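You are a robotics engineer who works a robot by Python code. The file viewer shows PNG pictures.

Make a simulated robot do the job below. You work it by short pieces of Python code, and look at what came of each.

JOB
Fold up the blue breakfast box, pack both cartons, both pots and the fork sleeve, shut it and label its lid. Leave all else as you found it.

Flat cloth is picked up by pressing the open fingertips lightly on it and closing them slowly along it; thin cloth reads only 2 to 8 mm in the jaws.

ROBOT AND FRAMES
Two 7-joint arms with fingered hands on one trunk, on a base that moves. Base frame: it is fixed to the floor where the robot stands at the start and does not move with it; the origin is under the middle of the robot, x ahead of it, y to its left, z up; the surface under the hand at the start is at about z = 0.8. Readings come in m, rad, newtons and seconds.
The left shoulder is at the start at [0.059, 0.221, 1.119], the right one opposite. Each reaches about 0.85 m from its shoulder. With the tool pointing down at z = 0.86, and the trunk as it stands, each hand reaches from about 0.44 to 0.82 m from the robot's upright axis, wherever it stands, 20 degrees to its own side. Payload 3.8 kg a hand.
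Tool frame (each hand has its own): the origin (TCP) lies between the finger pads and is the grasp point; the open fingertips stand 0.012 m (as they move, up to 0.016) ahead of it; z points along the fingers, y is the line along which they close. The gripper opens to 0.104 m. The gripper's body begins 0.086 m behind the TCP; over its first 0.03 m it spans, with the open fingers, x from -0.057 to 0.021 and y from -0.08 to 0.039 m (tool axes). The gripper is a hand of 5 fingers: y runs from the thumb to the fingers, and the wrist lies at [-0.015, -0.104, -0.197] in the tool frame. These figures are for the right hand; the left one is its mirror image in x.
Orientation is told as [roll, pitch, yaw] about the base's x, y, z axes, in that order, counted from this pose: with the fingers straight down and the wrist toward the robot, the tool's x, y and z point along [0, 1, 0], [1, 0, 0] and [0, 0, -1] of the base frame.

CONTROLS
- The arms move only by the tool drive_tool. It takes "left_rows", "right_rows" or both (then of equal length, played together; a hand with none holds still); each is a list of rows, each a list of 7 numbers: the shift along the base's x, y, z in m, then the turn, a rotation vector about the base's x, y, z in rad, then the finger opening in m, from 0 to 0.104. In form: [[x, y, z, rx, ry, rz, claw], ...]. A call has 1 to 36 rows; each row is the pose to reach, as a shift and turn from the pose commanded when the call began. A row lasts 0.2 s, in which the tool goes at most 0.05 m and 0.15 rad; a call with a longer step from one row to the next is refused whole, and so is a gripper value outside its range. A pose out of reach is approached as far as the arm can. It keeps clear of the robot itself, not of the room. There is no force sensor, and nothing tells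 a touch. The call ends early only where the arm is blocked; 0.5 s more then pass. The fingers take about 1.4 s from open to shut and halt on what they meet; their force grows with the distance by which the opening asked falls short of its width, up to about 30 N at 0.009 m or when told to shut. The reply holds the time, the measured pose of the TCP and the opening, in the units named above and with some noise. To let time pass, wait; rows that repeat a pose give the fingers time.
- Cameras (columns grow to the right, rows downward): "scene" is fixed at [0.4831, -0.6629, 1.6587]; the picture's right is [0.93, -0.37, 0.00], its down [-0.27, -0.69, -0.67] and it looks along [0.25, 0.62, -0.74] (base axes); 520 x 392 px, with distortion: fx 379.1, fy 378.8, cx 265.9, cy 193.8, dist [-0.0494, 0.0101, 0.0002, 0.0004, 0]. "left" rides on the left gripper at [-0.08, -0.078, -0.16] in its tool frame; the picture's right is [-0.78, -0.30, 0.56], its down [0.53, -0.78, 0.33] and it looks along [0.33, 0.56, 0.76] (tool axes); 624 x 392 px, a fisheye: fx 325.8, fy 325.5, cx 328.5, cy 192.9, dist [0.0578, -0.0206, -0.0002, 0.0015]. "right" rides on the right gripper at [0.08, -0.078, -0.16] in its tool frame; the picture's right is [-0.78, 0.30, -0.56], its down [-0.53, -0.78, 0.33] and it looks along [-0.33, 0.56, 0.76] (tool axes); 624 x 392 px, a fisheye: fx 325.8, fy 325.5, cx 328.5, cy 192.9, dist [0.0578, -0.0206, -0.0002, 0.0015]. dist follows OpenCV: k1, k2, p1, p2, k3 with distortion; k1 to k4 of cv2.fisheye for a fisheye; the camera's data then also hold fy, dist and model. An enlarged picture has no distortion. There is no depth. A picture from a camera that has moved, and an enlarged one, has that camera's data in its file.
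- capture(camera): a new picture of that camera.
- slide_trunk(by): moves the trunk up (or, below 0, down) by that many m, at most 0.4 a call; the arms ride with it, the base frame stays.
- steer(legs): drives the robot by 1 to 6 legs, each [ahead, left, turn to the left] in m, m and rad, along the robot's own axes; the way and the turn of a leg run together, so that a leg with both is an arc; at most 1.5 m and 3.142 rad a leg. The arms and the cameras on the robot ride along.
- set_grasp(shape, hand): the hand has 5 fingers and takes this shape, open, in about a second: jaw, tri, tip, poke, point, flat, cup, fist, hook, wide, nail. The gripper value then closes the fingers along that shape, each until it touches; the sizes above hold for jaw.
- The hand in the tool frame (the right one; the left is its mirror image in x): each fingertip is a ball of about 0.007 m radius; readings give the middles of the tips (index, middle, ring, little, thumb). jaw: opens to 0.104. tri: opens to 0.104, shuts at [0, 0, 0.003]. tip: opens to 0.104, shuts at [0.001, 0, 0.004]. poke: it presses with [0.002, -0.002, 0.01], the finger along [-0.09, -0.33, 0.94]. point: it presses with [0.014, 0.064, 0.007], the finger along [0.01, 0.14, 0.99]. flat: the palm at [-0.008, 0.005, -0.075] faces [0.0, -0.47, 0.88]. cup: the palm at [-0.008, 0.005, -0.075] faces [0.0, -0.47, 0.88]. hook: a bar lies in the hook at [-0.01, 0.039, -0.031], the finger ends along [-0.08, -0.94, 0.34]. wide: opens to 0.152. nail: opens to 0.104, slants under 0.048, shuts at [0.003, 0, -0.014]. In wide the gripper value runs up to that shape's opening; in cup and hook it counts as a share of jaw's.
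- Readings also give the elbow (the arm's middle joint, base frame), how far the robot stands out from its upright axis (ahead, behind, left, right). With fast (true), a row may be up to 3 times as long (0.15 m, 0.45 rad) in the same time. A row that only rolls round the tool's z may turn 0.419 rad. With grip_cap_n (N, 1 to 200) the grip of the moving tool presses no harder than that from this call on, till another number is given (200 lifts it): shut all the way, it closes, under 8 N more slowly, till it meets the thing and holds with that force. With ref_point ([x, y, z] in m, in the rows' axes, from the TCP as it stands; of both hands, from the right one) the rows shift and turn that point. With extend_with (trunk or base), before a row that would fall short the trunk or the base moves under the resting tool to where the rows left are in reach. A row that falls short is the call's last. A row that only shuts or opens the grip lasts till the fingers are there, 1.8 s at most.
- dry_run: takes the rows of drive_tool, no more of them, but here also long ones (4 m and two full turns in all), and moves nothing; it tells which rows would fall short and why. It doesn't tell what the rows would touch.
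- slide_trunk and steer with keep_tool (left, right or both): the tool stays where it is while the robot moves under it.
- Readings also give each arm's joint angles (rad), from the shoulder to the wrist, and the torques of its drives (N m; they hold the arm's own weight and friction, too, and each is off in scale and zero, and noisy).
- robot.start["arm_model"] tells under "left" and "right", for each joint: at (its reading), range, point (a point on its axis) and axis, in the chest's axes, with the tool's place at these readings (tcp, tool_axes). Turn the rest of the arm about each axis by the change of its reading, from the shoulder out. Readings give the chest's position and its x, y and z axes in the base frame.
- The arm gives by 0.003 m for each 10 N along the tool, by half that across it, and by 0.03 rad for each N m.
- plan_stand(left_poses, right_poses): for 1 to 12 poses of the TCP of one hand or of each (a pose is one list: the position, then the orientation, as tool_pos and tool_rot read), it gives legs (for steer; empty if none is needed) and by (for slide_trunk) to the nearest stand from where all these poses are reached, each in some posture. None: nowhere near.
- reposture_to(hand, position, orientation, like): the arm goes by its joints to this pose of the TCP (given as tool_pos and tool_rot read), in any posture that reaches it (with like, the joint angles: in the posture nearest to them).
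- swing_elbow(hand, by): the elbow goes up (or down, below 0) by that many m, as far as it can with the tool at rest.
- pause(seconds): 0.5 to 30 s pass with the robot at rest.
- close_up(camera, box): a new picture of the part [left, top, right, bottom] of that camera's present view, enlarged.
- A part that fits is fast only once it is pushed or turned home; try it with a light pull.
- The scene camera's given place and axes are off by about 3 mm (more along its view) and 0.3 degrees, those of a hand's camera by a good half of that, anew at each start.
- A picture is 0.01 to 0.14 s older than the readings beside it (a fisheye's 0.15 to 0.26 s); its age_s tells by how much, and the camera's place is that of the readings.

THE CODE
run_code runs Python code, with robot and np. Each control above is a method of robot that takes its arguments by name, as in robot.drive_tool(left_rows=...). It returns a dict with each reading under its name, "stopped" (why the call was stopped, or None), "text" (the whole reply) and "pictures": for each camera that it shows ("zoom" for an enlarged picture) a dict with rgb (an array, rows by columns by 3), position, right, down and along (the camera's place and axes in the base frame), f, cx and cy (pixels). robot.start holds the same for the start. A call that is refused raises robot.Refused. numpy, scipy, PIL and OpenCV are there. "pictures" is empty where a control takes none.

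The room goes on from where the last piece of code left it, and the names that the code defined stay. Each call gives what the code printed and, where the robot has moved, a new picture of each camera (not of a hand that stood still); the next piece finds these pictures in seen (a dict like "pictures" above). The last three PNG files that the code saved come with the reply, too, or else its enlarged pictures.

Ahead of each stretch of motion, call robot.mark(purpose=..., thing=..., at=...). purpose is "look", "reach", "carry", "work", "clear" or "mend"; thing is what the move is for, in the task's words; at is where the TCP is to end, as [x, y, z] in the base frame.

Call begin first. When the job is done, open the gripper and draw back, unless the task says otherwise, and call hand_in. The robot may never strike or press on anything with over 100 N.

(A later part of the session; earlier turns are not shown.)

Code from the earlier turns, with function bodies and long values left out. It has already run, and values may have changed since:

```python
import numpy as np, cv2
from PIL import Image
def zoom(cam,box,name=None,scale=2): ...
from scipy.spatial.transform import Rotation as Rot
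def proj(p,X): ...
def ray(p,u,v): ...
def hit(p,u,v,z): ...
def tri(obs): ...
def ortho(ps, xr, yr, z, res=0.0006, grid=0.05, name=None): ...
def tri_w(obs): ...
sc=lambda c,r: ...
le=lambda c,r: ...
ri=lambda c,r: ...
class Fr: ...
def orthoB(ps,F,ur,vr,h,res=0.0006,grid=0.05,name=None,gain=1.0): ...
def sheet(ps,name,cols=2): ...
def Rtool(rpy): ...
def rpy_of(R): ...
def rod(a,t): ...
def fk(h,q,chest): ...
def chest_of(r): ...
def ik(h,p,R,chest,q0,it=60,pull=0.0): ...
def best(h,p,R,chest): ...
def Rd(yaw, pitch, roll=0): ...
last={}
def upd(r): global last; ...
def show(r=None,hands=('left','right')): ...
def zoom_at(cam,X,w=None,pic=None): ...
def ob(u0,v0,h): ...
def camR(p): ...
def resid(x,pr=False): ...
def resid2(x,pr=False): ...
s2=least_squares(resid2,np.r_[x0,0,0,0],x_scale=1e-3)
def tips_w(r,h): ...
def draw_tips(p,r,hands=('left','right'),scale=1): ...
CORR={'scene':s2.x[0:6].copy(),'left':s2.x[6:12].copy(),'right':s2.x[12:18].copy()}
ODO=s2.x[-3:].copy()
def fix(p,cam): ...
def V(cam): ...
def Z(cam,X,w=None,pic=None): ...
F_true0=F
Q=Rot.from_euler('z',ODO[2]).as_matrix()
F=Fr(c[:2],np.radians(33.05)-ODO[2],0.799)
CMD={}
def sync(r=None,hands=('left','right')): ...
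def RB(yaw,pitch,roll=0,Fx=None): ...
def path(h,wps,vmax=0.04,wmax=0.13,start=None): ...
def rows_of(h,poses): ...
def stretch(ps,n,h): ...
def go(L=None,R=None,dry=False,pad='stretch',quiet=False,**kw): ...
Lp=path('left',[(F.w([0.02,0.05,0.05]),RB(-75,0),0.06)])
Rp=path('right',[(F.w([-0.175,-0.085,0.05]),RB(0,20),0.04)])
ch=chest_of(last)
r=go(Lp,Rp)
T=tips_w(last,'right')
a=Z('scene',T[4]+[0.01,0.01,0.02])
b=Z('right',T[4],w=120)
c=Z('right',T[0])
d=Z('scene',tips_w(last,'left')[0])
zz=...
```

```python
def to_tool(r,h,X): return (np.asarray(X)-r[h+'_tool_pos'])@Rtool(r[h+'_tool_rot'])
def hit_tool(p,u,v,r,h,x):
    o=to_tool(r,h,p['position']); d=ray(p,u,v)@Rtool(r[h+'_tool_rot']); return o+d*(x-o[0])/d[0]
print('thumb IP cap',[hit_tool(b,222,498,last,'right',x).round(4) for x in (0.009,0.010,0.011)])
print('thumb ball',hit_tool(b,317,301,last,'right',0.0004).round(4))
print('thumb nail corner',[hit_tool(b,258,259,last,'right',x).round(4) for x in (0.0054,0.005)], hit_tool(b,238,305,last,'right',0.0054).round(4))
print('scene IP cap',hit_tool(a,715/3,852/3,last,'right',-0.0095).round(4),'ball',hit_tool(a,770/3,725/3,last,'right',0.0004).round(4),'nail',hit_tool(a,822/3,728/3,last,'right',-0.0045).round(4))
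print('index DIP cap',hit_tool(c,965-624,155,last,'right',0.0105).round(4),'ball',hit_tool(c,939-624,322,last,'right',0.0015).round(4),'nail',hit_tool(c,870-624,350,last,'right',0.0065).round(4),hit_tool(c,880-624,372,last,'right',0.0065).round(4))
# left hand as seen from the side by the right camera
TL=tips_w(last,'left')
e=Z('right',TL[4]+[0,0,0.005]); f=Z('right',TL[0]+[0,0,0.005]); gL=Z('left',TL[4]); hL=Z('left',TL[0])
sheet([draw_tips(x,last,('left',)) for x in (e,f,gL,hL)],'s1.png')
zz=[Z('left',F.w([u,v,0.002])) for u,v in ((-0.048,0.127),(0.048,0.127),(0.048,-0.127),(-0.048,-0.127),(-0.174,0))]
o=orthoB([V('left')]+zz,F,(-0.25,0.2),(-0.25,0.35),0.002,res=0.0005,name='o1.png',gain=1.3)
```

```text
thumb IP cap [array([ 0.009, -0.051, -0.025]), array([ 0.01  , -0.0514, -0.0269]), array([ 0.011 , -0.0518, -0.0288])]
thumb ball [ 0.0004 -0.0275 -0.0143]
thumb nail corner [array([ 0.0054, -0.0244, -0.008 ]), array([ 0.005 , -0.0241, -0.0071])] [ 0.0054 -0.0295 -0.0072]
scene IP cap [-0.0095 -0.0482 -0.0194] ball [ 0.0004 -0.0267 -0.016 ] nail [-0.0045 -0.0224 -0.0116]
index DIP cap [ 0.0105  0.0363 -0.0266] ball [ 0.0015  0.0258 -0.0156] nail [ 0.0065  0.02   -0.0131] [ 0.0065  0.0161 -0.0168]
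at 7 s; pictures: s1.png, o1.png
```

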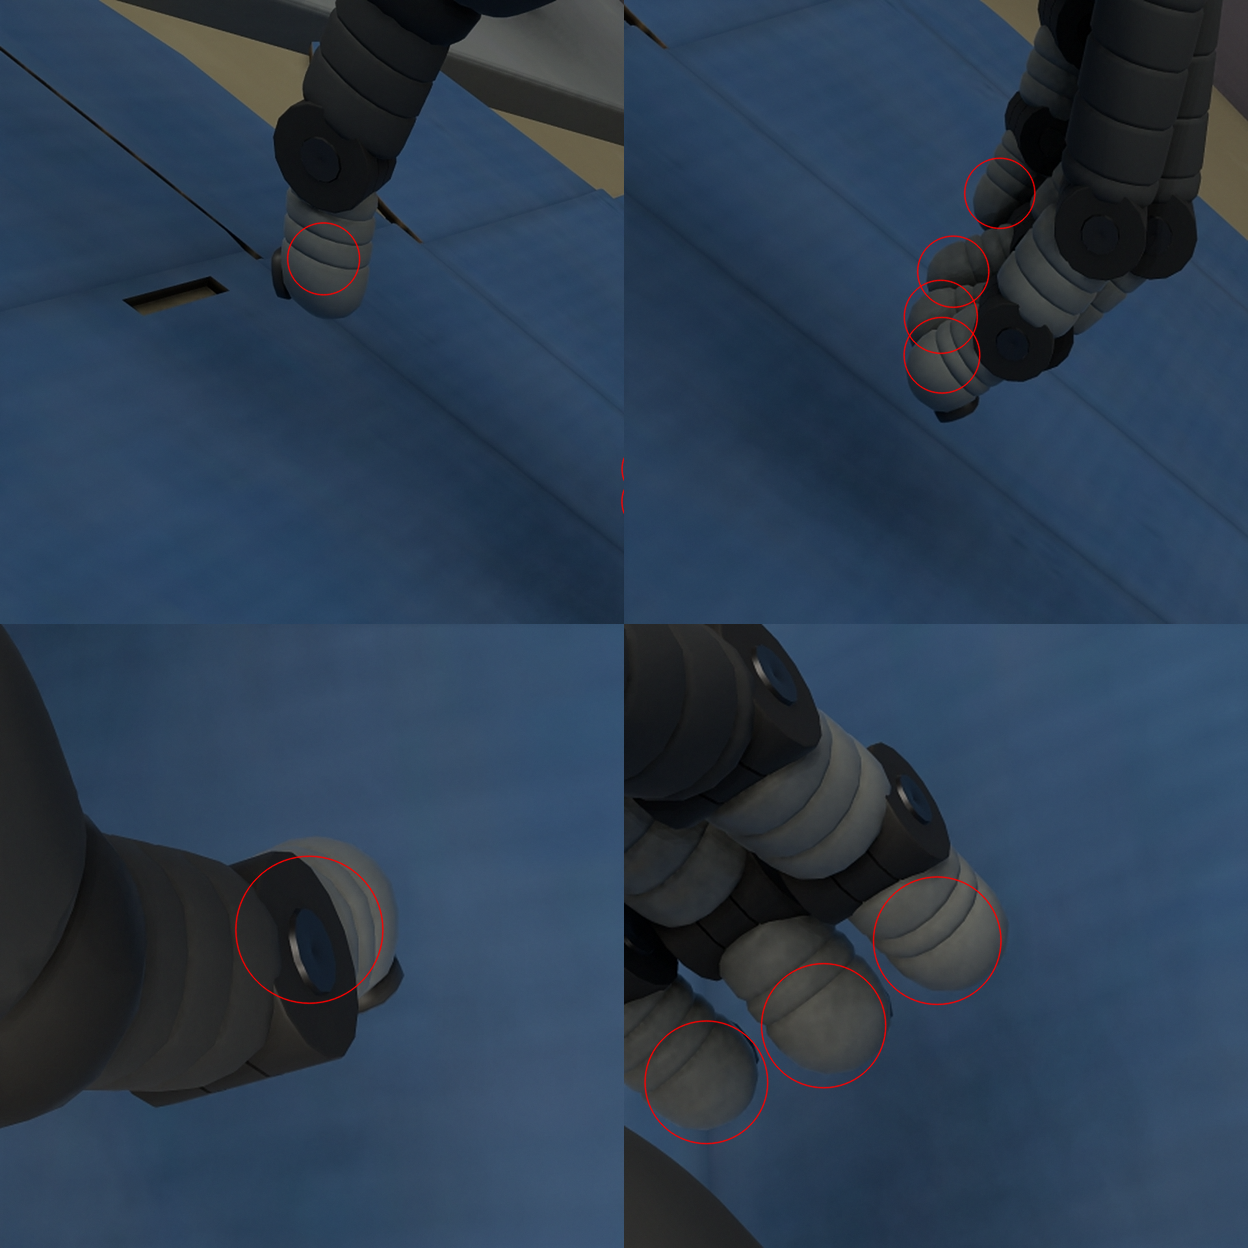

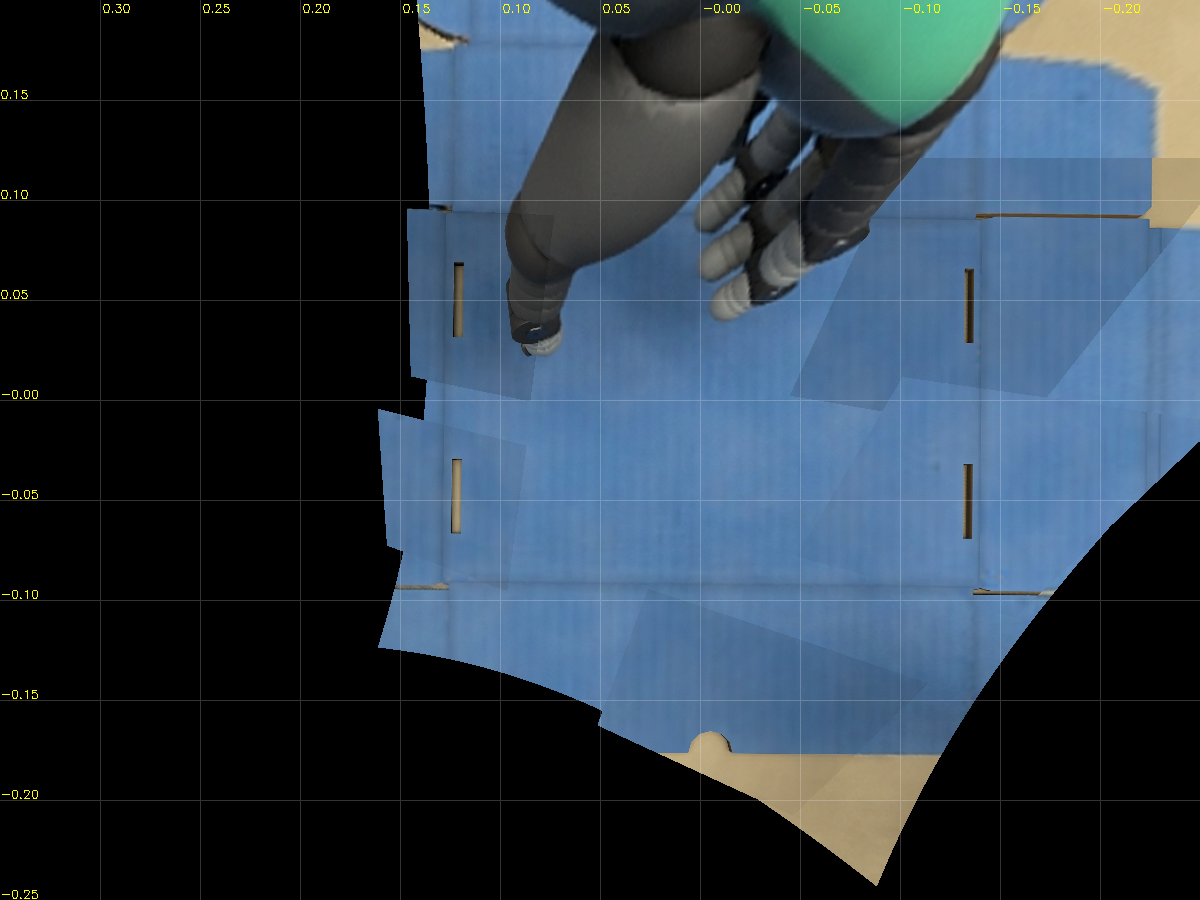

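```python
ODO[:]=0
F=Fr(F_true0.w([0.0002,-0.0035,0])[:2],np.radians(33.05),0.799)
r=upd(robot.pause(seconds=0.5)); show()
for h in CMD: print(h,(1000*F.R.T@(np.array(r[h+'_tool_pos'])-CMD[h][0])).round(1))
def cap(cam):
    p=fix(robot.capture(camera=cam)['pictures'][cam],cam); seen[cam]=p; return p
for c_ in ('left','right','scene'): cap(c_)
TL=tips_w(last,'left'); T=tips_w(last,'right')
e=Z('right',TL[4]+[0,0,0.005]); f=Z('right',TL[0]+[0,0,0.005]); a=Z('scene',T[4]+[0.01,0.01,0.02]); d=Z('scene',TL[0])
sheet([draw_tips(x,last) for x in (e,f,a,d)],'s1.png')
zl2=[Z('left',F.w([u,v,0.002])) for u,v in ((-0.048,0.127),(0.048,0.127),(0.048,-0.127),(-0.048,-0.127),(-0.174,0))]
o=orthoB([V('left')]+zl2,F,(-0.25,0.2),(-0.25,0.35),0.002,res=0.0005,name='o1.png',gain=1.3)
zr2=[Z('right',F.w([-0.174,v,0.002]),w=130) for v in (-0.07,0,0.07)]+[Z('right',F.w([u,v,0.002])) for u,v in ((-0.048,0.127),(0.048,0.127),(0.048,-0.127))]
o=orthoB([V('right')]+zr2,F,(-0.25,0.2),(-0.25,0.35),0.002,res=0.0005,name='o2.png',gain=1.3)
S2={k:V(k) for k in ('left','right','scene')}; st2=last
```

```text
t 7.8 stopped None base [-0.0051, -0.0019, 0.57] chest [0.0001, 0.0, 1.1876] [0.8344, 0.5414, -0.1029]
left B [0.0215 0.0551 0.0497] ypr [-74.3  -0.3  -0.1] gap 0.0605 jaw q [1.005, 0.11, -0.508, 0.925, 0.993, -1.356, -0.986] elb [0.109 0.356 1.022] tau [12.2, -1.53, 3.33, 5.5, 0.44, 0.39, -0.15]
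right B [-0.1726 -0.0847  0.0496] ypr [ 0.7 19.8  0. ] gap 0.0414 nail q [-0.122, 0.349, -0.518, 2.327, -0.401, -1.138, 0.67] elb [ 0.166 -0.257  0.908] tau [4.71, -0.41, 1.4, 6.45, -0.33, 0.58, -0.05]
left [-0.7 -1.3 -0.3]
right [-1.1 -4.1 -0.4]
at 8 s; pictures: scene, s1.png, o1.png, o2.png
```

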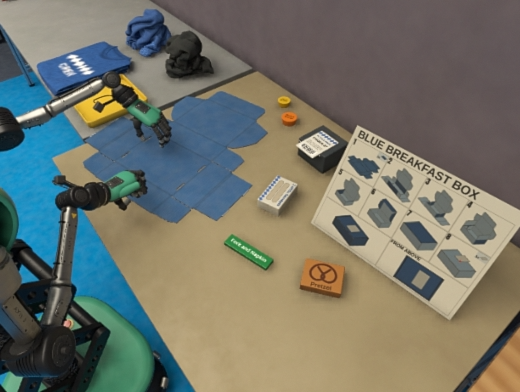

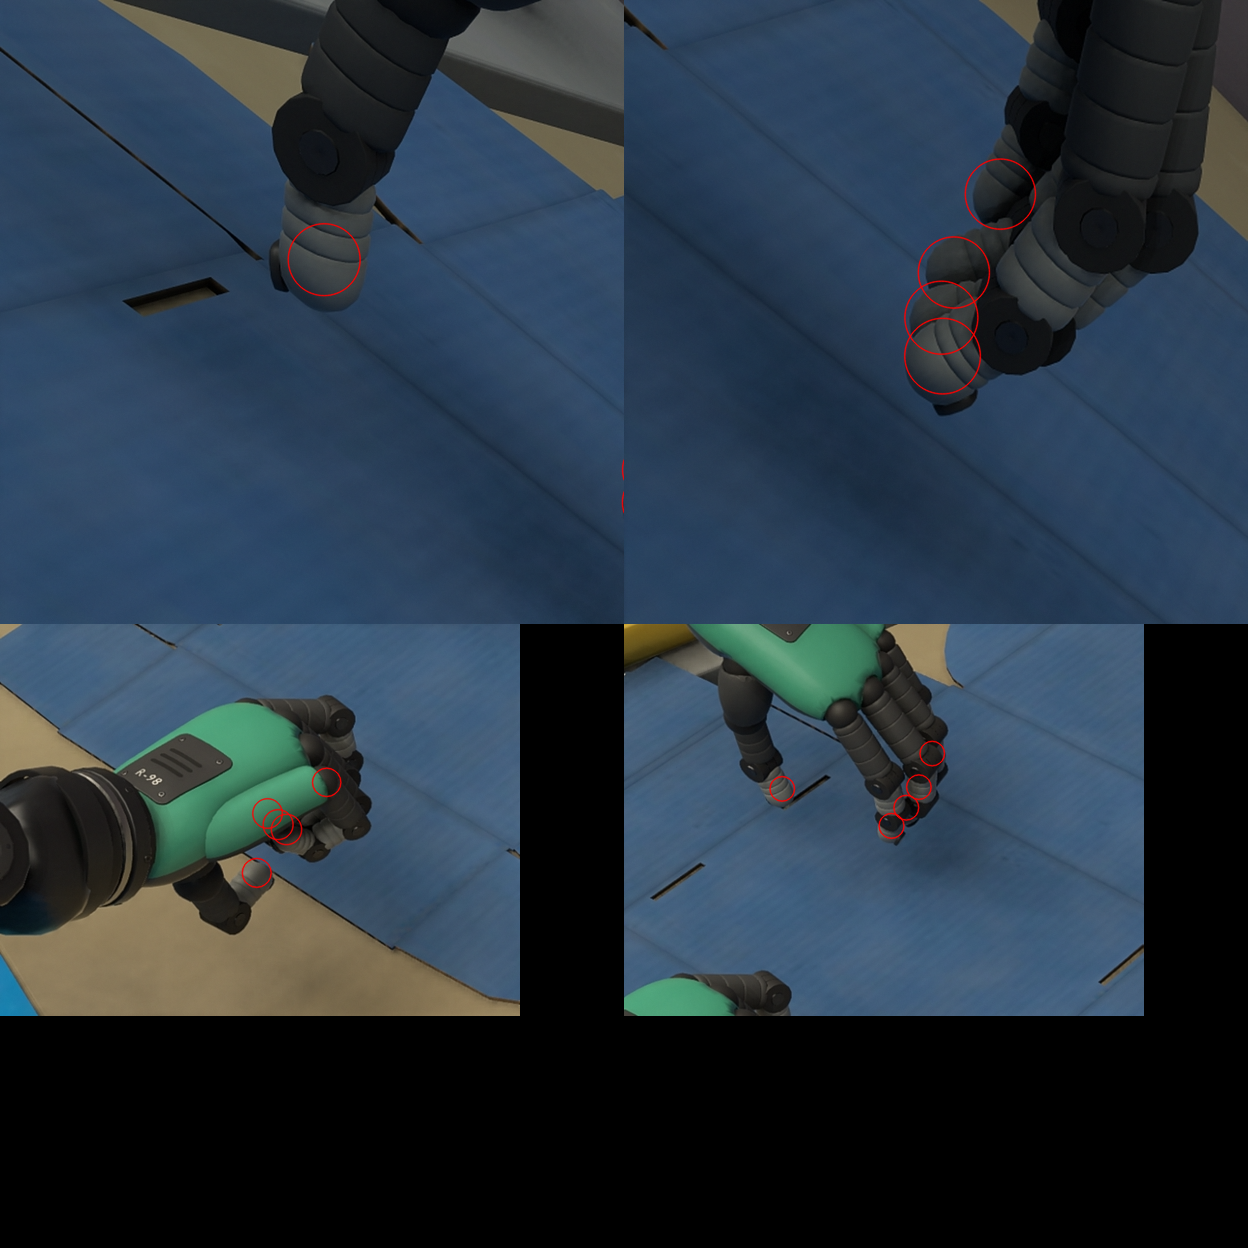

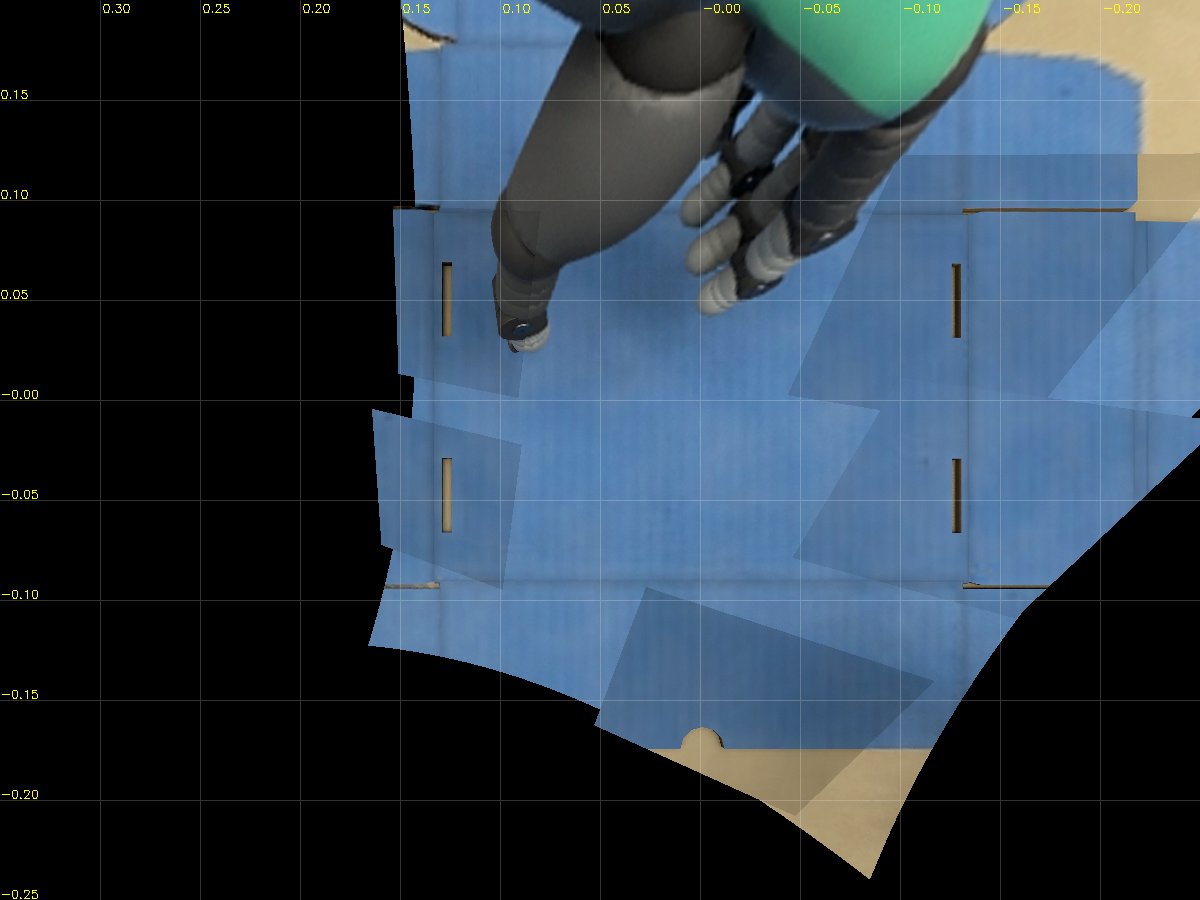

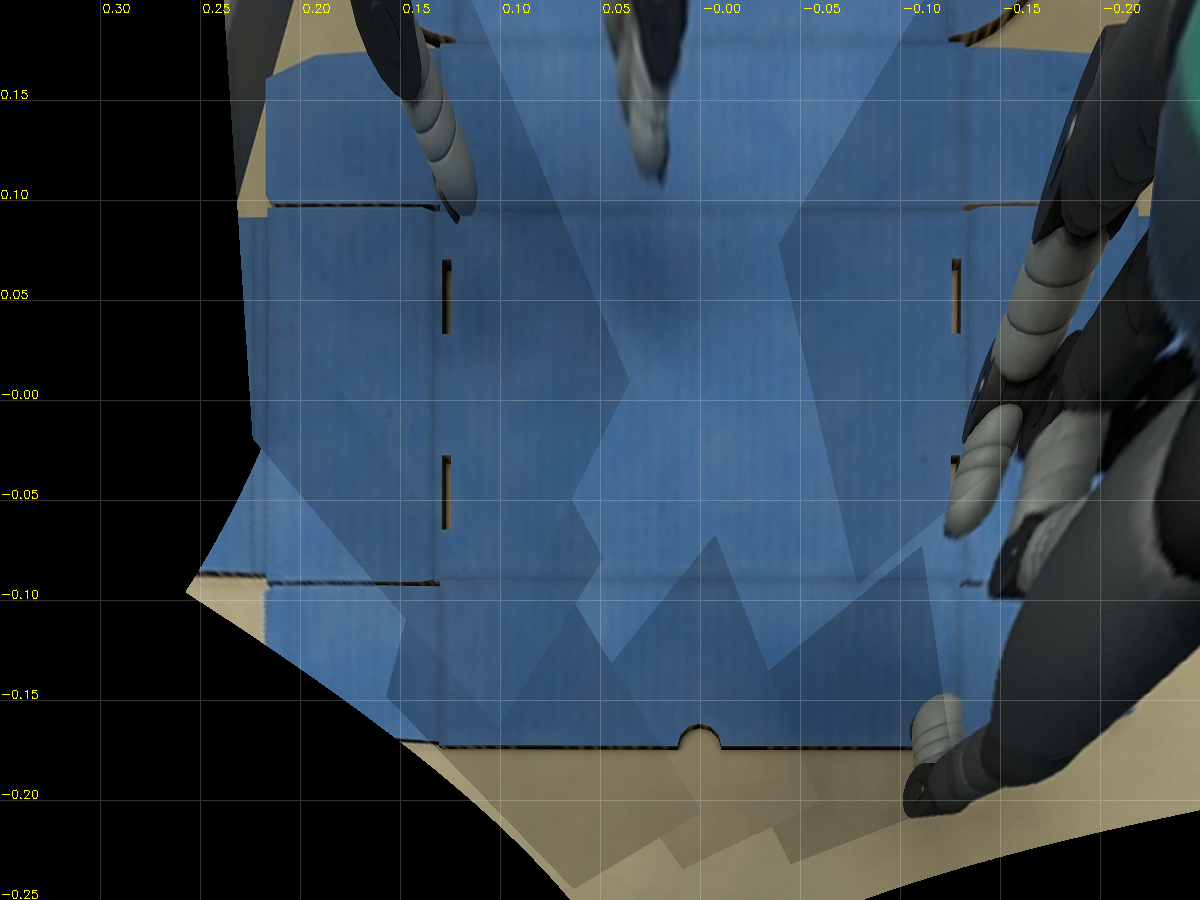

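```python
F=Fr(F.c[:2],F.a,0.800)
sync()
def force(h,ref,r=None):
    r=r or last
    p,R,P,A=fk(h,r[h+'_joint angles'],chest_of(r)); J=np.cross(A,p-P)
    dt=np.array(r[h+'_joint torques'])-np.array(ref[h+'_joint torques'])
    w=np.array([1,1,1,1,3,3,3.])
    f=-np.linalg.lstsq(J*w[:,None],dt*w,rcond=None)[0]
    return (F.R.T@f).round(1)   # force on the hand, box axes
def at(pt_tool,X,R): return np.asarray(X)-R@np.asarray(pt_tool)   # TCP that puts the tool point at X
TH=np.array([0.0004,-0.0281,-0.0149])
ref0=last
Rs=RB(0,8)
Lp=path('left',[(F.w([0.021,0.055,0.02]),RB(-75,0),None,3),(F.w([0.021,0.055,0.011]),None,None,3)])
Rp=path('right',[(at(TH,F.w([-0.188,-0.085,0.018]),Rs),Rs,None,3),(at(TH,F.w([-0.187,-0.085,0.009]),Rs),Rs,None,3)])
robot.mark(purpose='reach',thing='blue breakfast box, front wall',at=list(Rp[-1][0]))
r=go(Lp,Rp)
print(force('left',ref0),force('right',ref0)); print(F.b(tips_w(last,'right')).round(4)[[0,4]],F.b(tips_w(last,'left')).round(4))
T=tips_w(last,'right')
for c_ in ('left','right','scene'): cap(c_)
sheet([draw_tips(x,last) for x in (Z('right',T[4]),Z('scene',T[4]),Z('right',tips_w(last,'left')[0]),Z('left',tips_w(last,'left')[0]))],'s1.png')
```

```text
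t 10.1 stopped None base [-0.0051, -0.0019, 0.57] chest [-0.0013, -0.0017, 1.1877] [0.8345, 0.5415, -0.1021]
left B [0.021  0.0564 0.0137] ypr [-75.2   0.4   0.1] gap 0.0586 jaw q [0.991, 0.087, -0.504, 0.826, 1.002, -1.285, -1.077] elb [0.113 0.348 1.018] tau [9.6, -1.01, 1.96, 3.84, -0.1, 0.39, -0.31]
right B [-0.1566 -0.0845 -0.0018] ypr [-0.2  8.1  0.1] gap 0.0414 nail q [0.005, 0.278, -0.49, 2.133, -0.227, -1.243, 0.595] elb [ 0.188 -0.223  0.897] tau [6.54, -1.02, 1.18, 6.68, -0.31, 0.43, 0.01]
  err left [-0.   1.4  2.7] rot [-0.4 -0.2 -0.2] tips [[-0.0057, 0.0355, 0.0036], [0.0111, 0.0362, 0.0042], [0.026, 0.0365, 0.0008], [0.0417, 0.0389, -0.0122], [-0.0001, -0.0378, 0.0021]]
  err right [0.5 0.9 0. ] rot [ 0.1 -0.1 -0.2] tips [[0.0015, 0.0269, -0.0143], [-0.0091, -0.0043, -0.047], [-0.0245, -0.0069, -0.0549], [-0.0361, -0.0075, -0.0623], [0.0004, -0.0281, -0.0149]]
[-1.   0.4  5.5] [ 0.5 -0.  -1.7]
[[-0.132  -0.083   0.0162]
 [-0.1865 -0.084   0.009 ]] [[0.0245 0.0206 0.0103]
 [0.041  0.0242 0.0098]
 [0.0554 0.0277 0.0132]
 [0.0712 0.0295 0.0263]
 [0.0113 0.0929 0.0113]]
at 10 s; pictures: scene, right, left, s1.png
```

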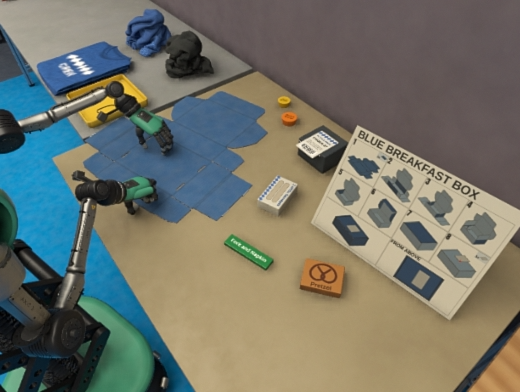

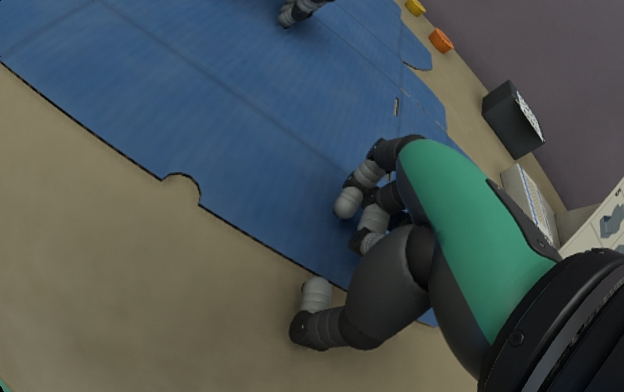

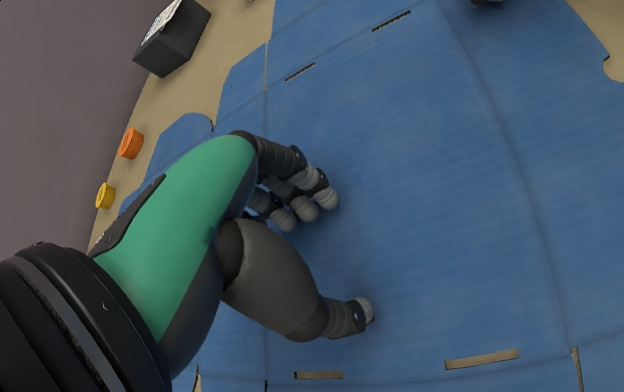

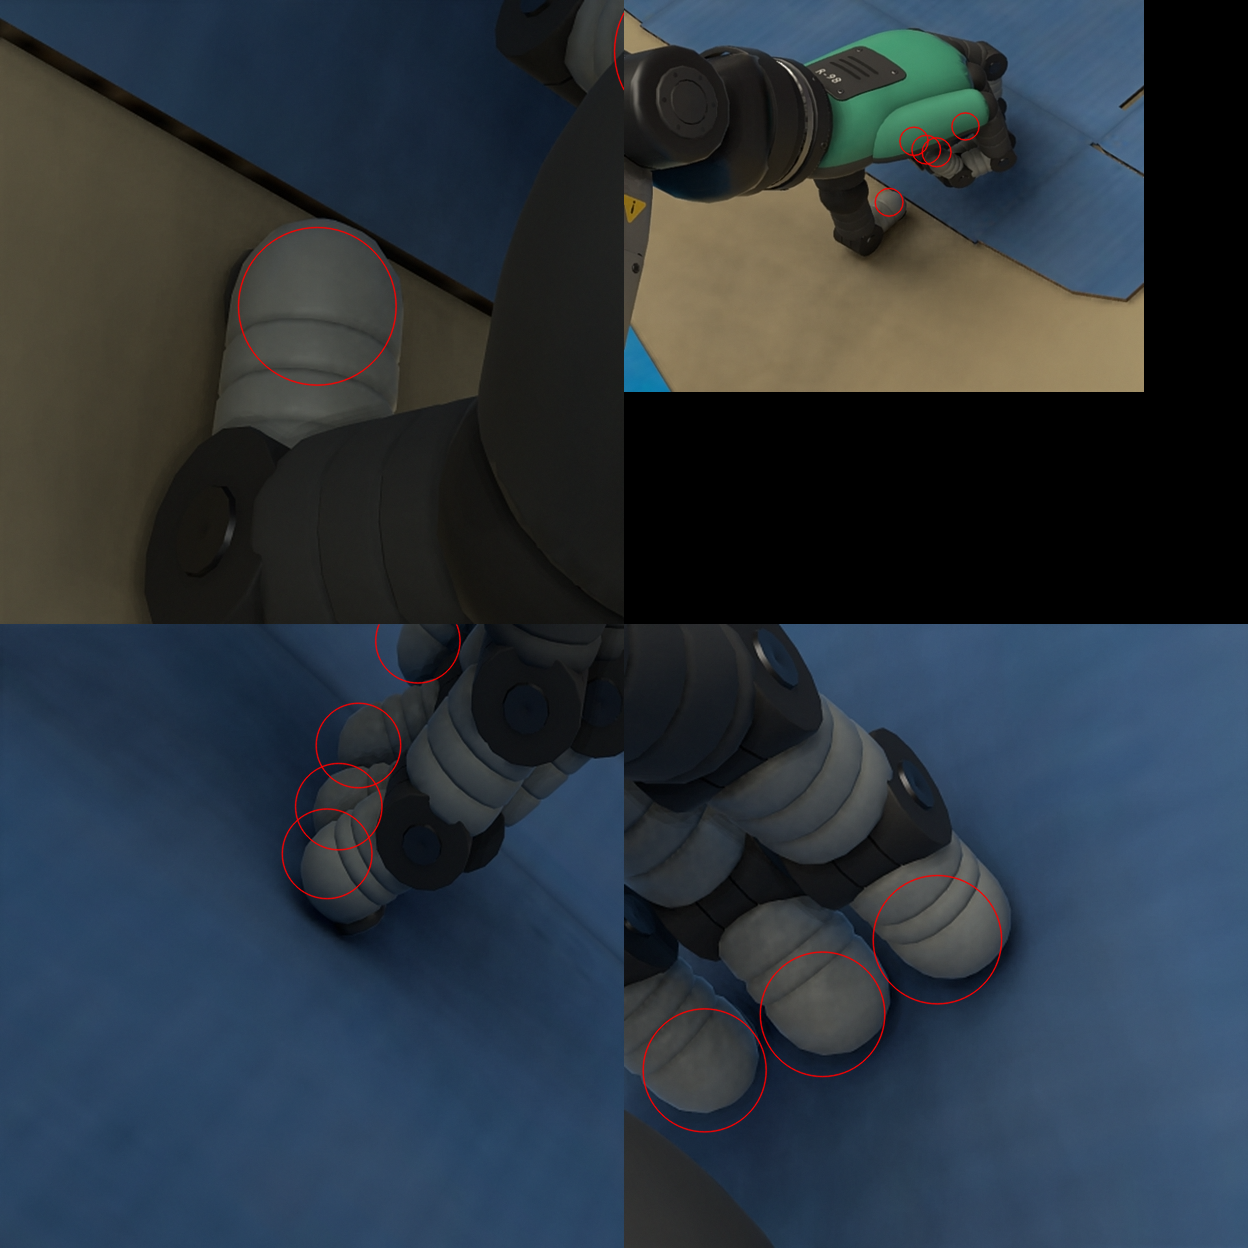

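```python
ref1=last
Lp=path('left',[(F.w([0.021,0.055,0.009]),None,None,2)])
Rp=path('right',[(at(TH,F.w([-0.183,-0.085,0.0055]),Rs),Rs,None,2)])
robot.mark(purpose='work',thing='blue breakfast box, front wall',at=list(Rp[-1][0]))
r=go(Lp,Rp)
print(force('left',ref0),force('right',ref1)); print(F.b(tips_w(last,'right')).round(4)[[0,4]],F.b(tips_w(last,'left')).round(4))
```

```text
t 11.0 stopped None base [-0.0051, -0.0019, 0.57] chest [-0.0017, -0.0022, 1.1878] [0.8346, 0.5415, -0.1014]
left B [0.0213 0.0562 0.0156] ypr [-74.8   0.3   0.5] gap 0.0615 jaw q [0.99, 0.087, -0.506, 0.829, 0.998, -1.283, -1.073] elb [0.113 0.348 1.018] tau [8.55, -1.39, 1.1, 2.3, -0.14, -0.15, -0.22]
right B [-0.1534 -0.0844 -0.0021] ypr [-0.2  8.   0.1] gap 0.0414 nail q [0.012, 0.274, -0.487, 2.121, -0.222, -1.239, 0.592] elb [ 0.19  -0.22   0.898] tau [6.9, -0.98, 1.5, 5.37, -0.31, 0.33, -0.07]
  err left [0.3 1.2 6.6] rot [-0.2 -0.5  0.2] tips [[-0.0056, 0.0369, 0.0034], [0.0111, 0.0362, 0.0042], [0.026, 0.0365, 0.0008], [0.0417, 0.0389, -0.0122], [-0.0002, -0.0377, 0.0028]]
  err right [-0.3  1.   3.2] rot [ 0.1 -0.  -0.2] tips [[0.0015, 0.0269, -0.0143], [-0.0091, -0.0043, -0.047], [-0.0245, -0.0069, -0.0549], [-0.0361, -0.0075, -0.0623], [0.0004, -0.0281, -0.0149]]
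[1.  0.3 7. ] [-2.3 -0.   2.8]
[[-0.1288 -0.0829  0.0158]
 [-0.1833 -0.0839  0.0087]] [[0.0256 0.0191 0.0124]
 [0.0416 0.0241 0.0117]
 [0.056  0.0278 0.0152]
 [0.0716 0.0296 0.0284]
 [0.0113 0.0925 0.0126]]
at 11 s; pictures: scene
```

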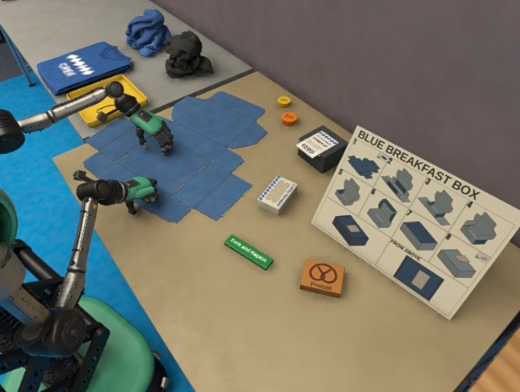

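```python
ref2=last
Rp=path('right',[(at(TH,F.w([-0.1715,-0.085,0.0062]),Rs),Rs,None,4)])
robot.mark(purpose='work',thing='blue breakfast box, front wall',at=list(Rp[-1][0]))
r=go(None,Rp); show(hands=('left',))
print(force('left',ref0),force('right',ref1)); print(F.b(tips_w(last,'right')).round(4)[[0,4]])
T=tips_w(last,'right')
for c_ in ('left','right','scene'): cap(c_)
zn=Z('right',F.w([-0.17,0,0.002]))
sheet([draw_tips(x,last) for x in (Z('right',T[4]),Z('scene',T[4]),zn,Z('left',F.w([-0.17,0,0.002])))],'s1.png')
o=orthoB([V('right'),zn],F,(-0.22,0.1),(-0.2,0.2),0.0025,res=0.0005,name='o2.png',gain=1.3)
```

```text
t 12.3 stopped None base [-0.0051, -0.0019, 0.57] chest [-0.0017, -0.0018, 1.1887] [0.8346, 0.5415, -0.1009]
right B [-0.1429 -0.0842 -0.0018] ypr [-0.2  7.8  0. ] gap 0.0416 nail q [0.045, 0.264, -0.483, 2.087, -0.204, -1.241, 0.579] elb [ 0.197 -0.213  0.895] tau [8.19, -1.21, 2.11, 4.55, -0.32, 0.87, 0.01]
  err right [-1.3  1.2  2.8] rot [ 0.   0.2 -0.2] tips [[0.0015, 0.0269, -0.0143], [-0.0091, -0.0043, -0.047], [-0.0245, -0.0069, -0.0549], [-0.0361, -0.0075, -0.0623], [0.0002, -0.0292, -0.0142]]
t 12.3 stopped None base [-0.0051, -0.0019, 0.57] chest [-0.0017, -0.0018, 1.1887] [0.8346, 0.5415, -0.1009]
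left B [0.0212 0.0562 0.0152] ypr [-75.    0.5   0.6] gap 0.0598 jaw q [0.991, 0.086, -0.504, 0.824, 0.998, -1.279, -1.079] elb [0.11  0.349 1.018] tau [8.62, -1.63, 1.28, 2.55, -0.01, -0.4, -0.16]
[2.4 0.1 5.9] [-7.5 -1.3  5.3]
[[-0.1182 -0.0828  0.016 ]
 [-0.1738 -0.084   0.0083]]
at 12 s; pictures: scene, right, s1.png, o2.png
```

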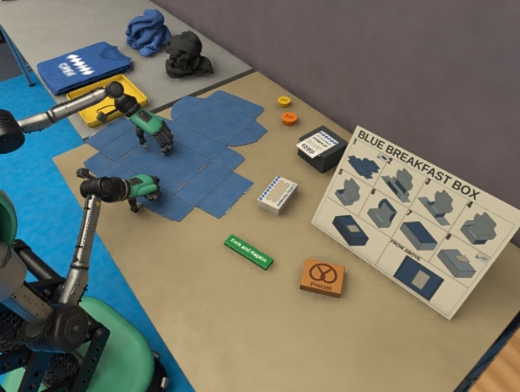

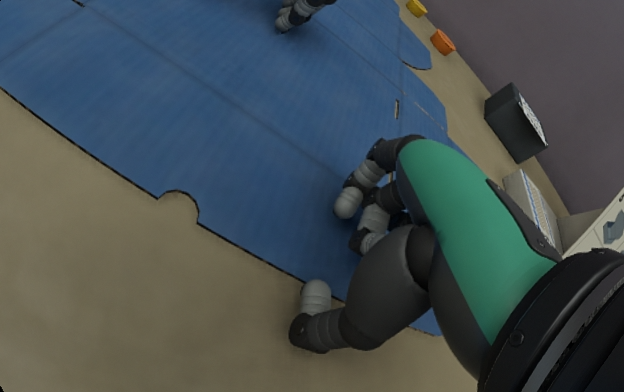

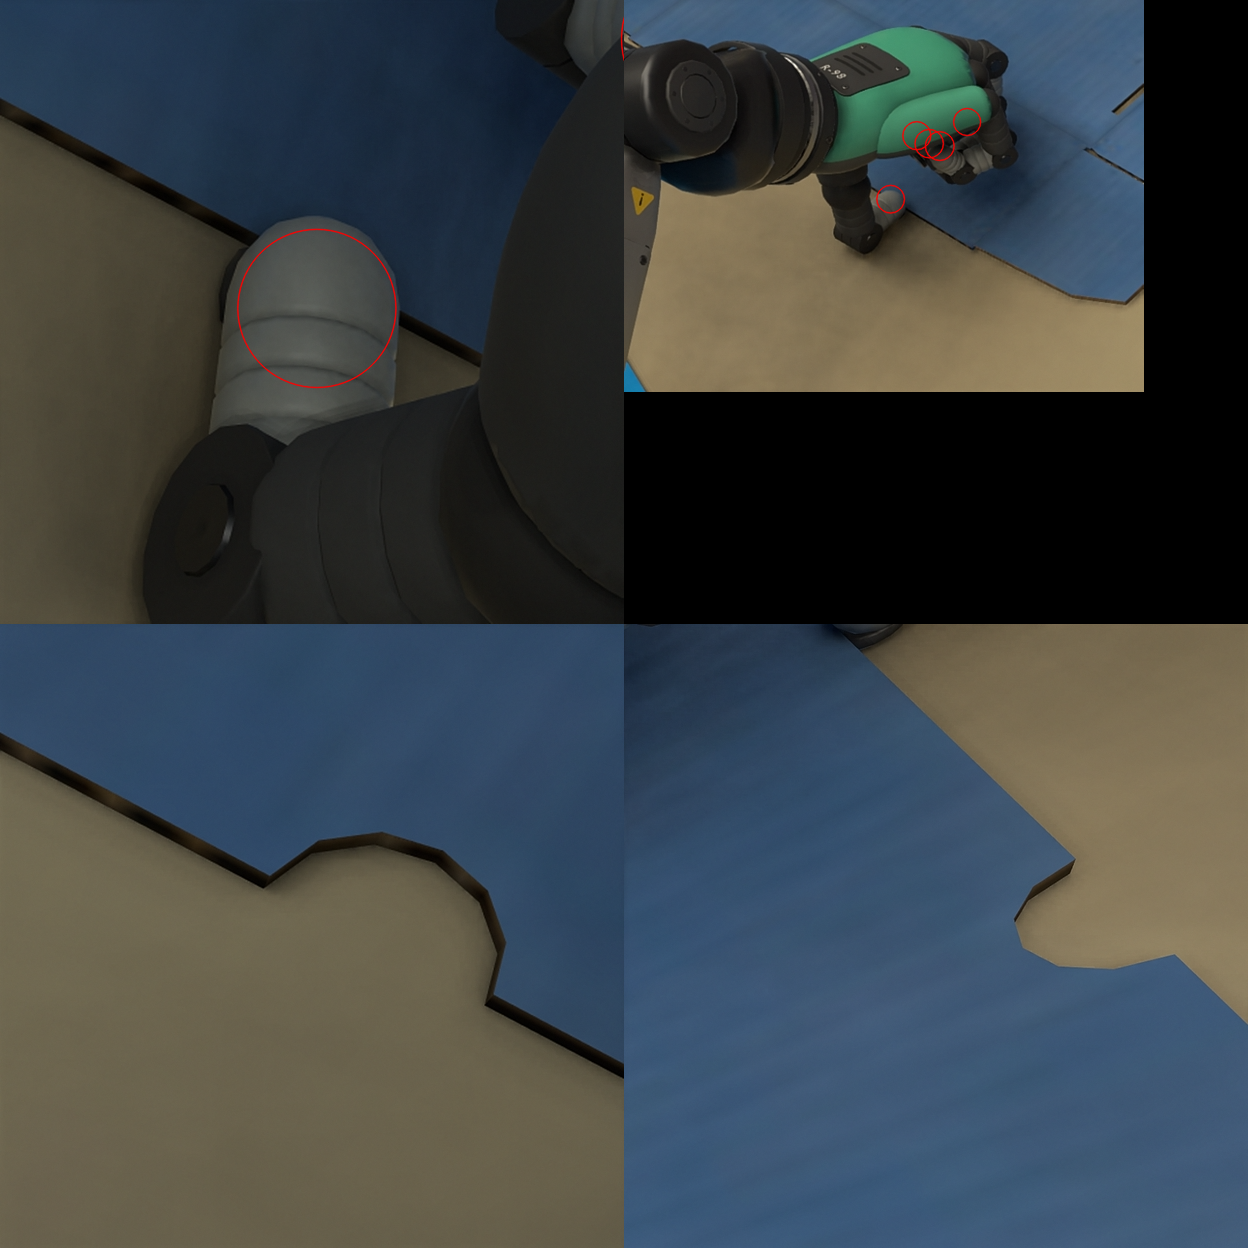

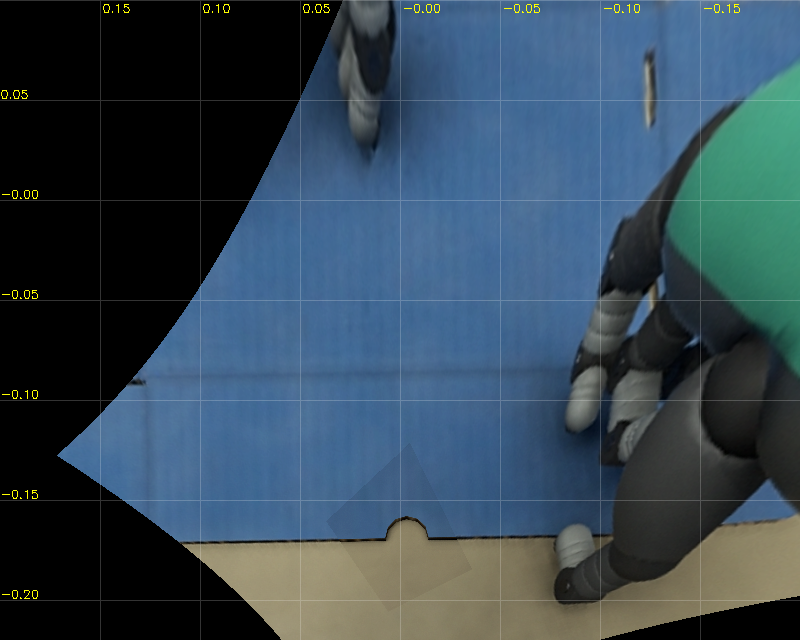

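```python
ref3=last
def arc_pts(hu,hz,r0,r1,a0,a1,n):
    return [(hu-(r0+(r1-r0)*k/n)*np.cos(np.radians(a0+(a1-a0)*k/n)), hz+(r0+(r1-r0)*k/n)*np.sin(np.radians(a0+(a1-a0)*k/n))) for k in range(1,n+1)]
NO=np.array([0.006,0,-0.0075])   # nail tip from the thumb ball, box axes
Rp=path('right',[(at(TH,F.w(np.array([u,-0.085,z])-NO),Rs),Rs,None) for u,z in arc_pts(-0.0855,0.001,0.080,0.079,0,22,8)])
Lp=path('left',[(F.w([0.021,0.055,0.007]),None,None,1)])
robot.mark(purpose='work',thing='blue breakfast box, front wall',at=list(Rp[-1][0]))
r=go(Lp,Rp,pad='hold')
print(force('left',ref0),force('right',ref1)); print(F.b(tips_w(last,'right')).round(4)[[0,4]])
T=tips_w(last,'right')
for c_ in ('left','right','scene'): cap(c_)
sheet([draw_tips(x,last) for x in (Z('right',T[4]),Z('scene',T[4]))],'s1.png')
```

```text
t 14.4 stopped None base [-0.0051, -0.0019, 0.57] chest [0.0007, 0.0001, 1.1869] [0.8346, 0.5415, -0.1016]
left B [0.0219 0.0541 0.0156] ypr [-75.1   0.2   0.6] gap 0.0615 jaw q [0.997, 0.084, -0.506, 0.819, 0.998, -1.281, -1.082] elb [0.112 0.346 1.021] tau [7.12, -1.0, 0.66, 1.27, -0.27, -0.65, -0.04]
right B [-0.1342 -0.0838  0.0277] ypr [-0.2  8.1 -0.1] gap 0.0413 nail q [0.106, 0.258, -0.48, 2.126, -0.173, -1.328, 0.559] elb [ 0.208 -0.199  0.9  ] tau [8.79, -0.98, 1.93, 6.09, -0.26, 0.45, -0.06]
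  err left [ 0.9 -0.9  8.6] rot [-0.1 -0.6 -0.1] tips [[-0.0056, 0.0369, 0.0034], [0.0111, 0.0372, 0.0034], [0.026, 0.0365, 0.0008], [0.0417, 0.0389, -0.0122], [0.0002, -0.0375, 0.0031]]
  err right [0.6 1.6 0.5] rot [-0.1 -0.1 -0.2] tips [[0.0015, 0.0269, -0.0143], [-0.0091, -0.0043, -0.047], [-0.0245, -0.0069, -0.0549], [-0.0361, -0.0075, -0.0623], [0.0018, -0.0275, -0.0155]]
[ 3.  -0.4  8.3] [-2.   0.2 -0. ]
[[-0.1096 -0.0824  0.0457]
 [-0.1636 -0.0819  0.0391]]
at 14 s; pictures: scene, right, s1.png
```

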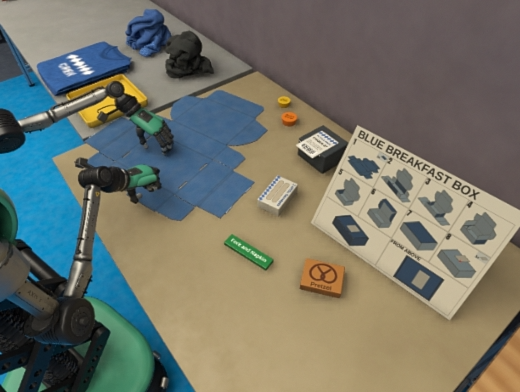

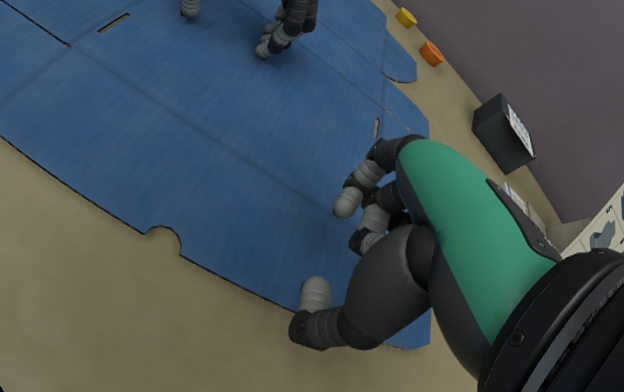

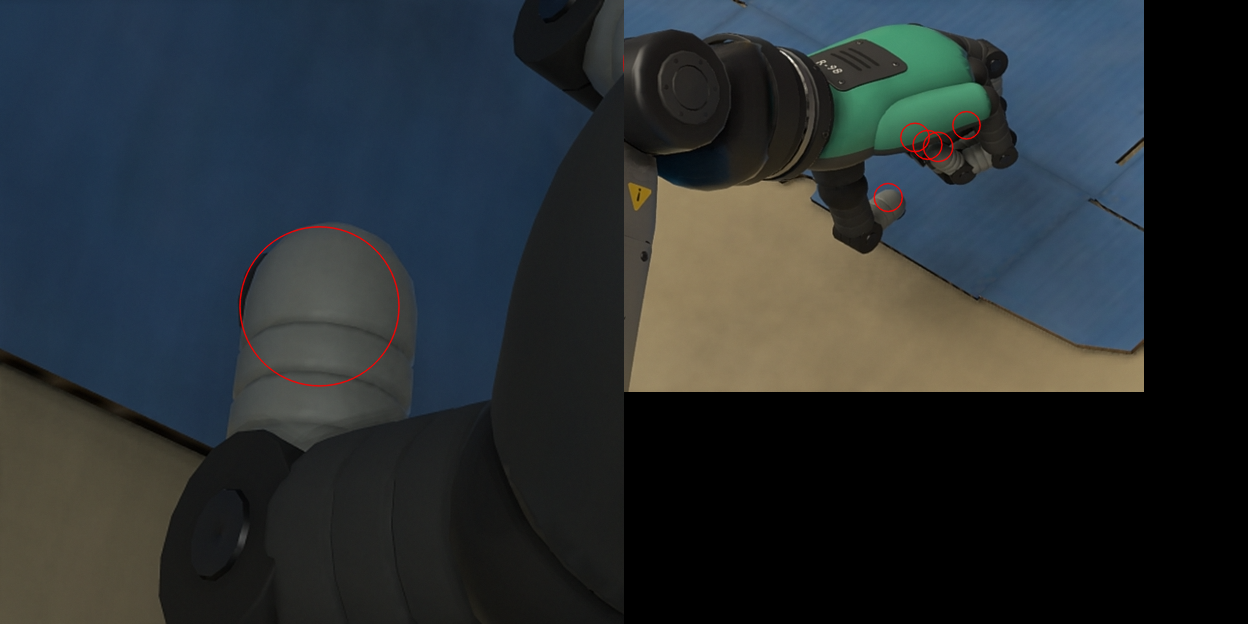

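```python
zl2=[Z('left',F.w([u,v,0.002])) for u,v in ((-0.048,0.127),(0.048,0.127),(0.048,-0.127),(-0.048,-0.127),(-0.174,0))]
o=orthoB([V('left')]+zl2,F,(-0.25,0.2),(-0.25,0.35),0.0025,res=0.0005,name='o1.png',gain=1.3)
zr2=[Z('right',F.w([-0.174,v,0.002]),w=130) for v in (-0.07,0,0.07)]+[Z('right',F.w([u,v,0.002])) for u,v in ((-0.048,0.127),(0.048,-0.127))]
o=orthoB([V('right')]+zr2,F,(-0.25,0.2),(-0.25,0.35),0.0025,res=0.0005,name='o2.png',gain=1.3)
TL=tips_w(last,'left')
sheet([Z('right',TL[4]),Z('right',TL[0]),Z('left',tips_w(last,'right')[4]),zr2[1]],'s1.png')
```

```text
at 14 s; pictures: o1.png, o2.png, s1.png
```

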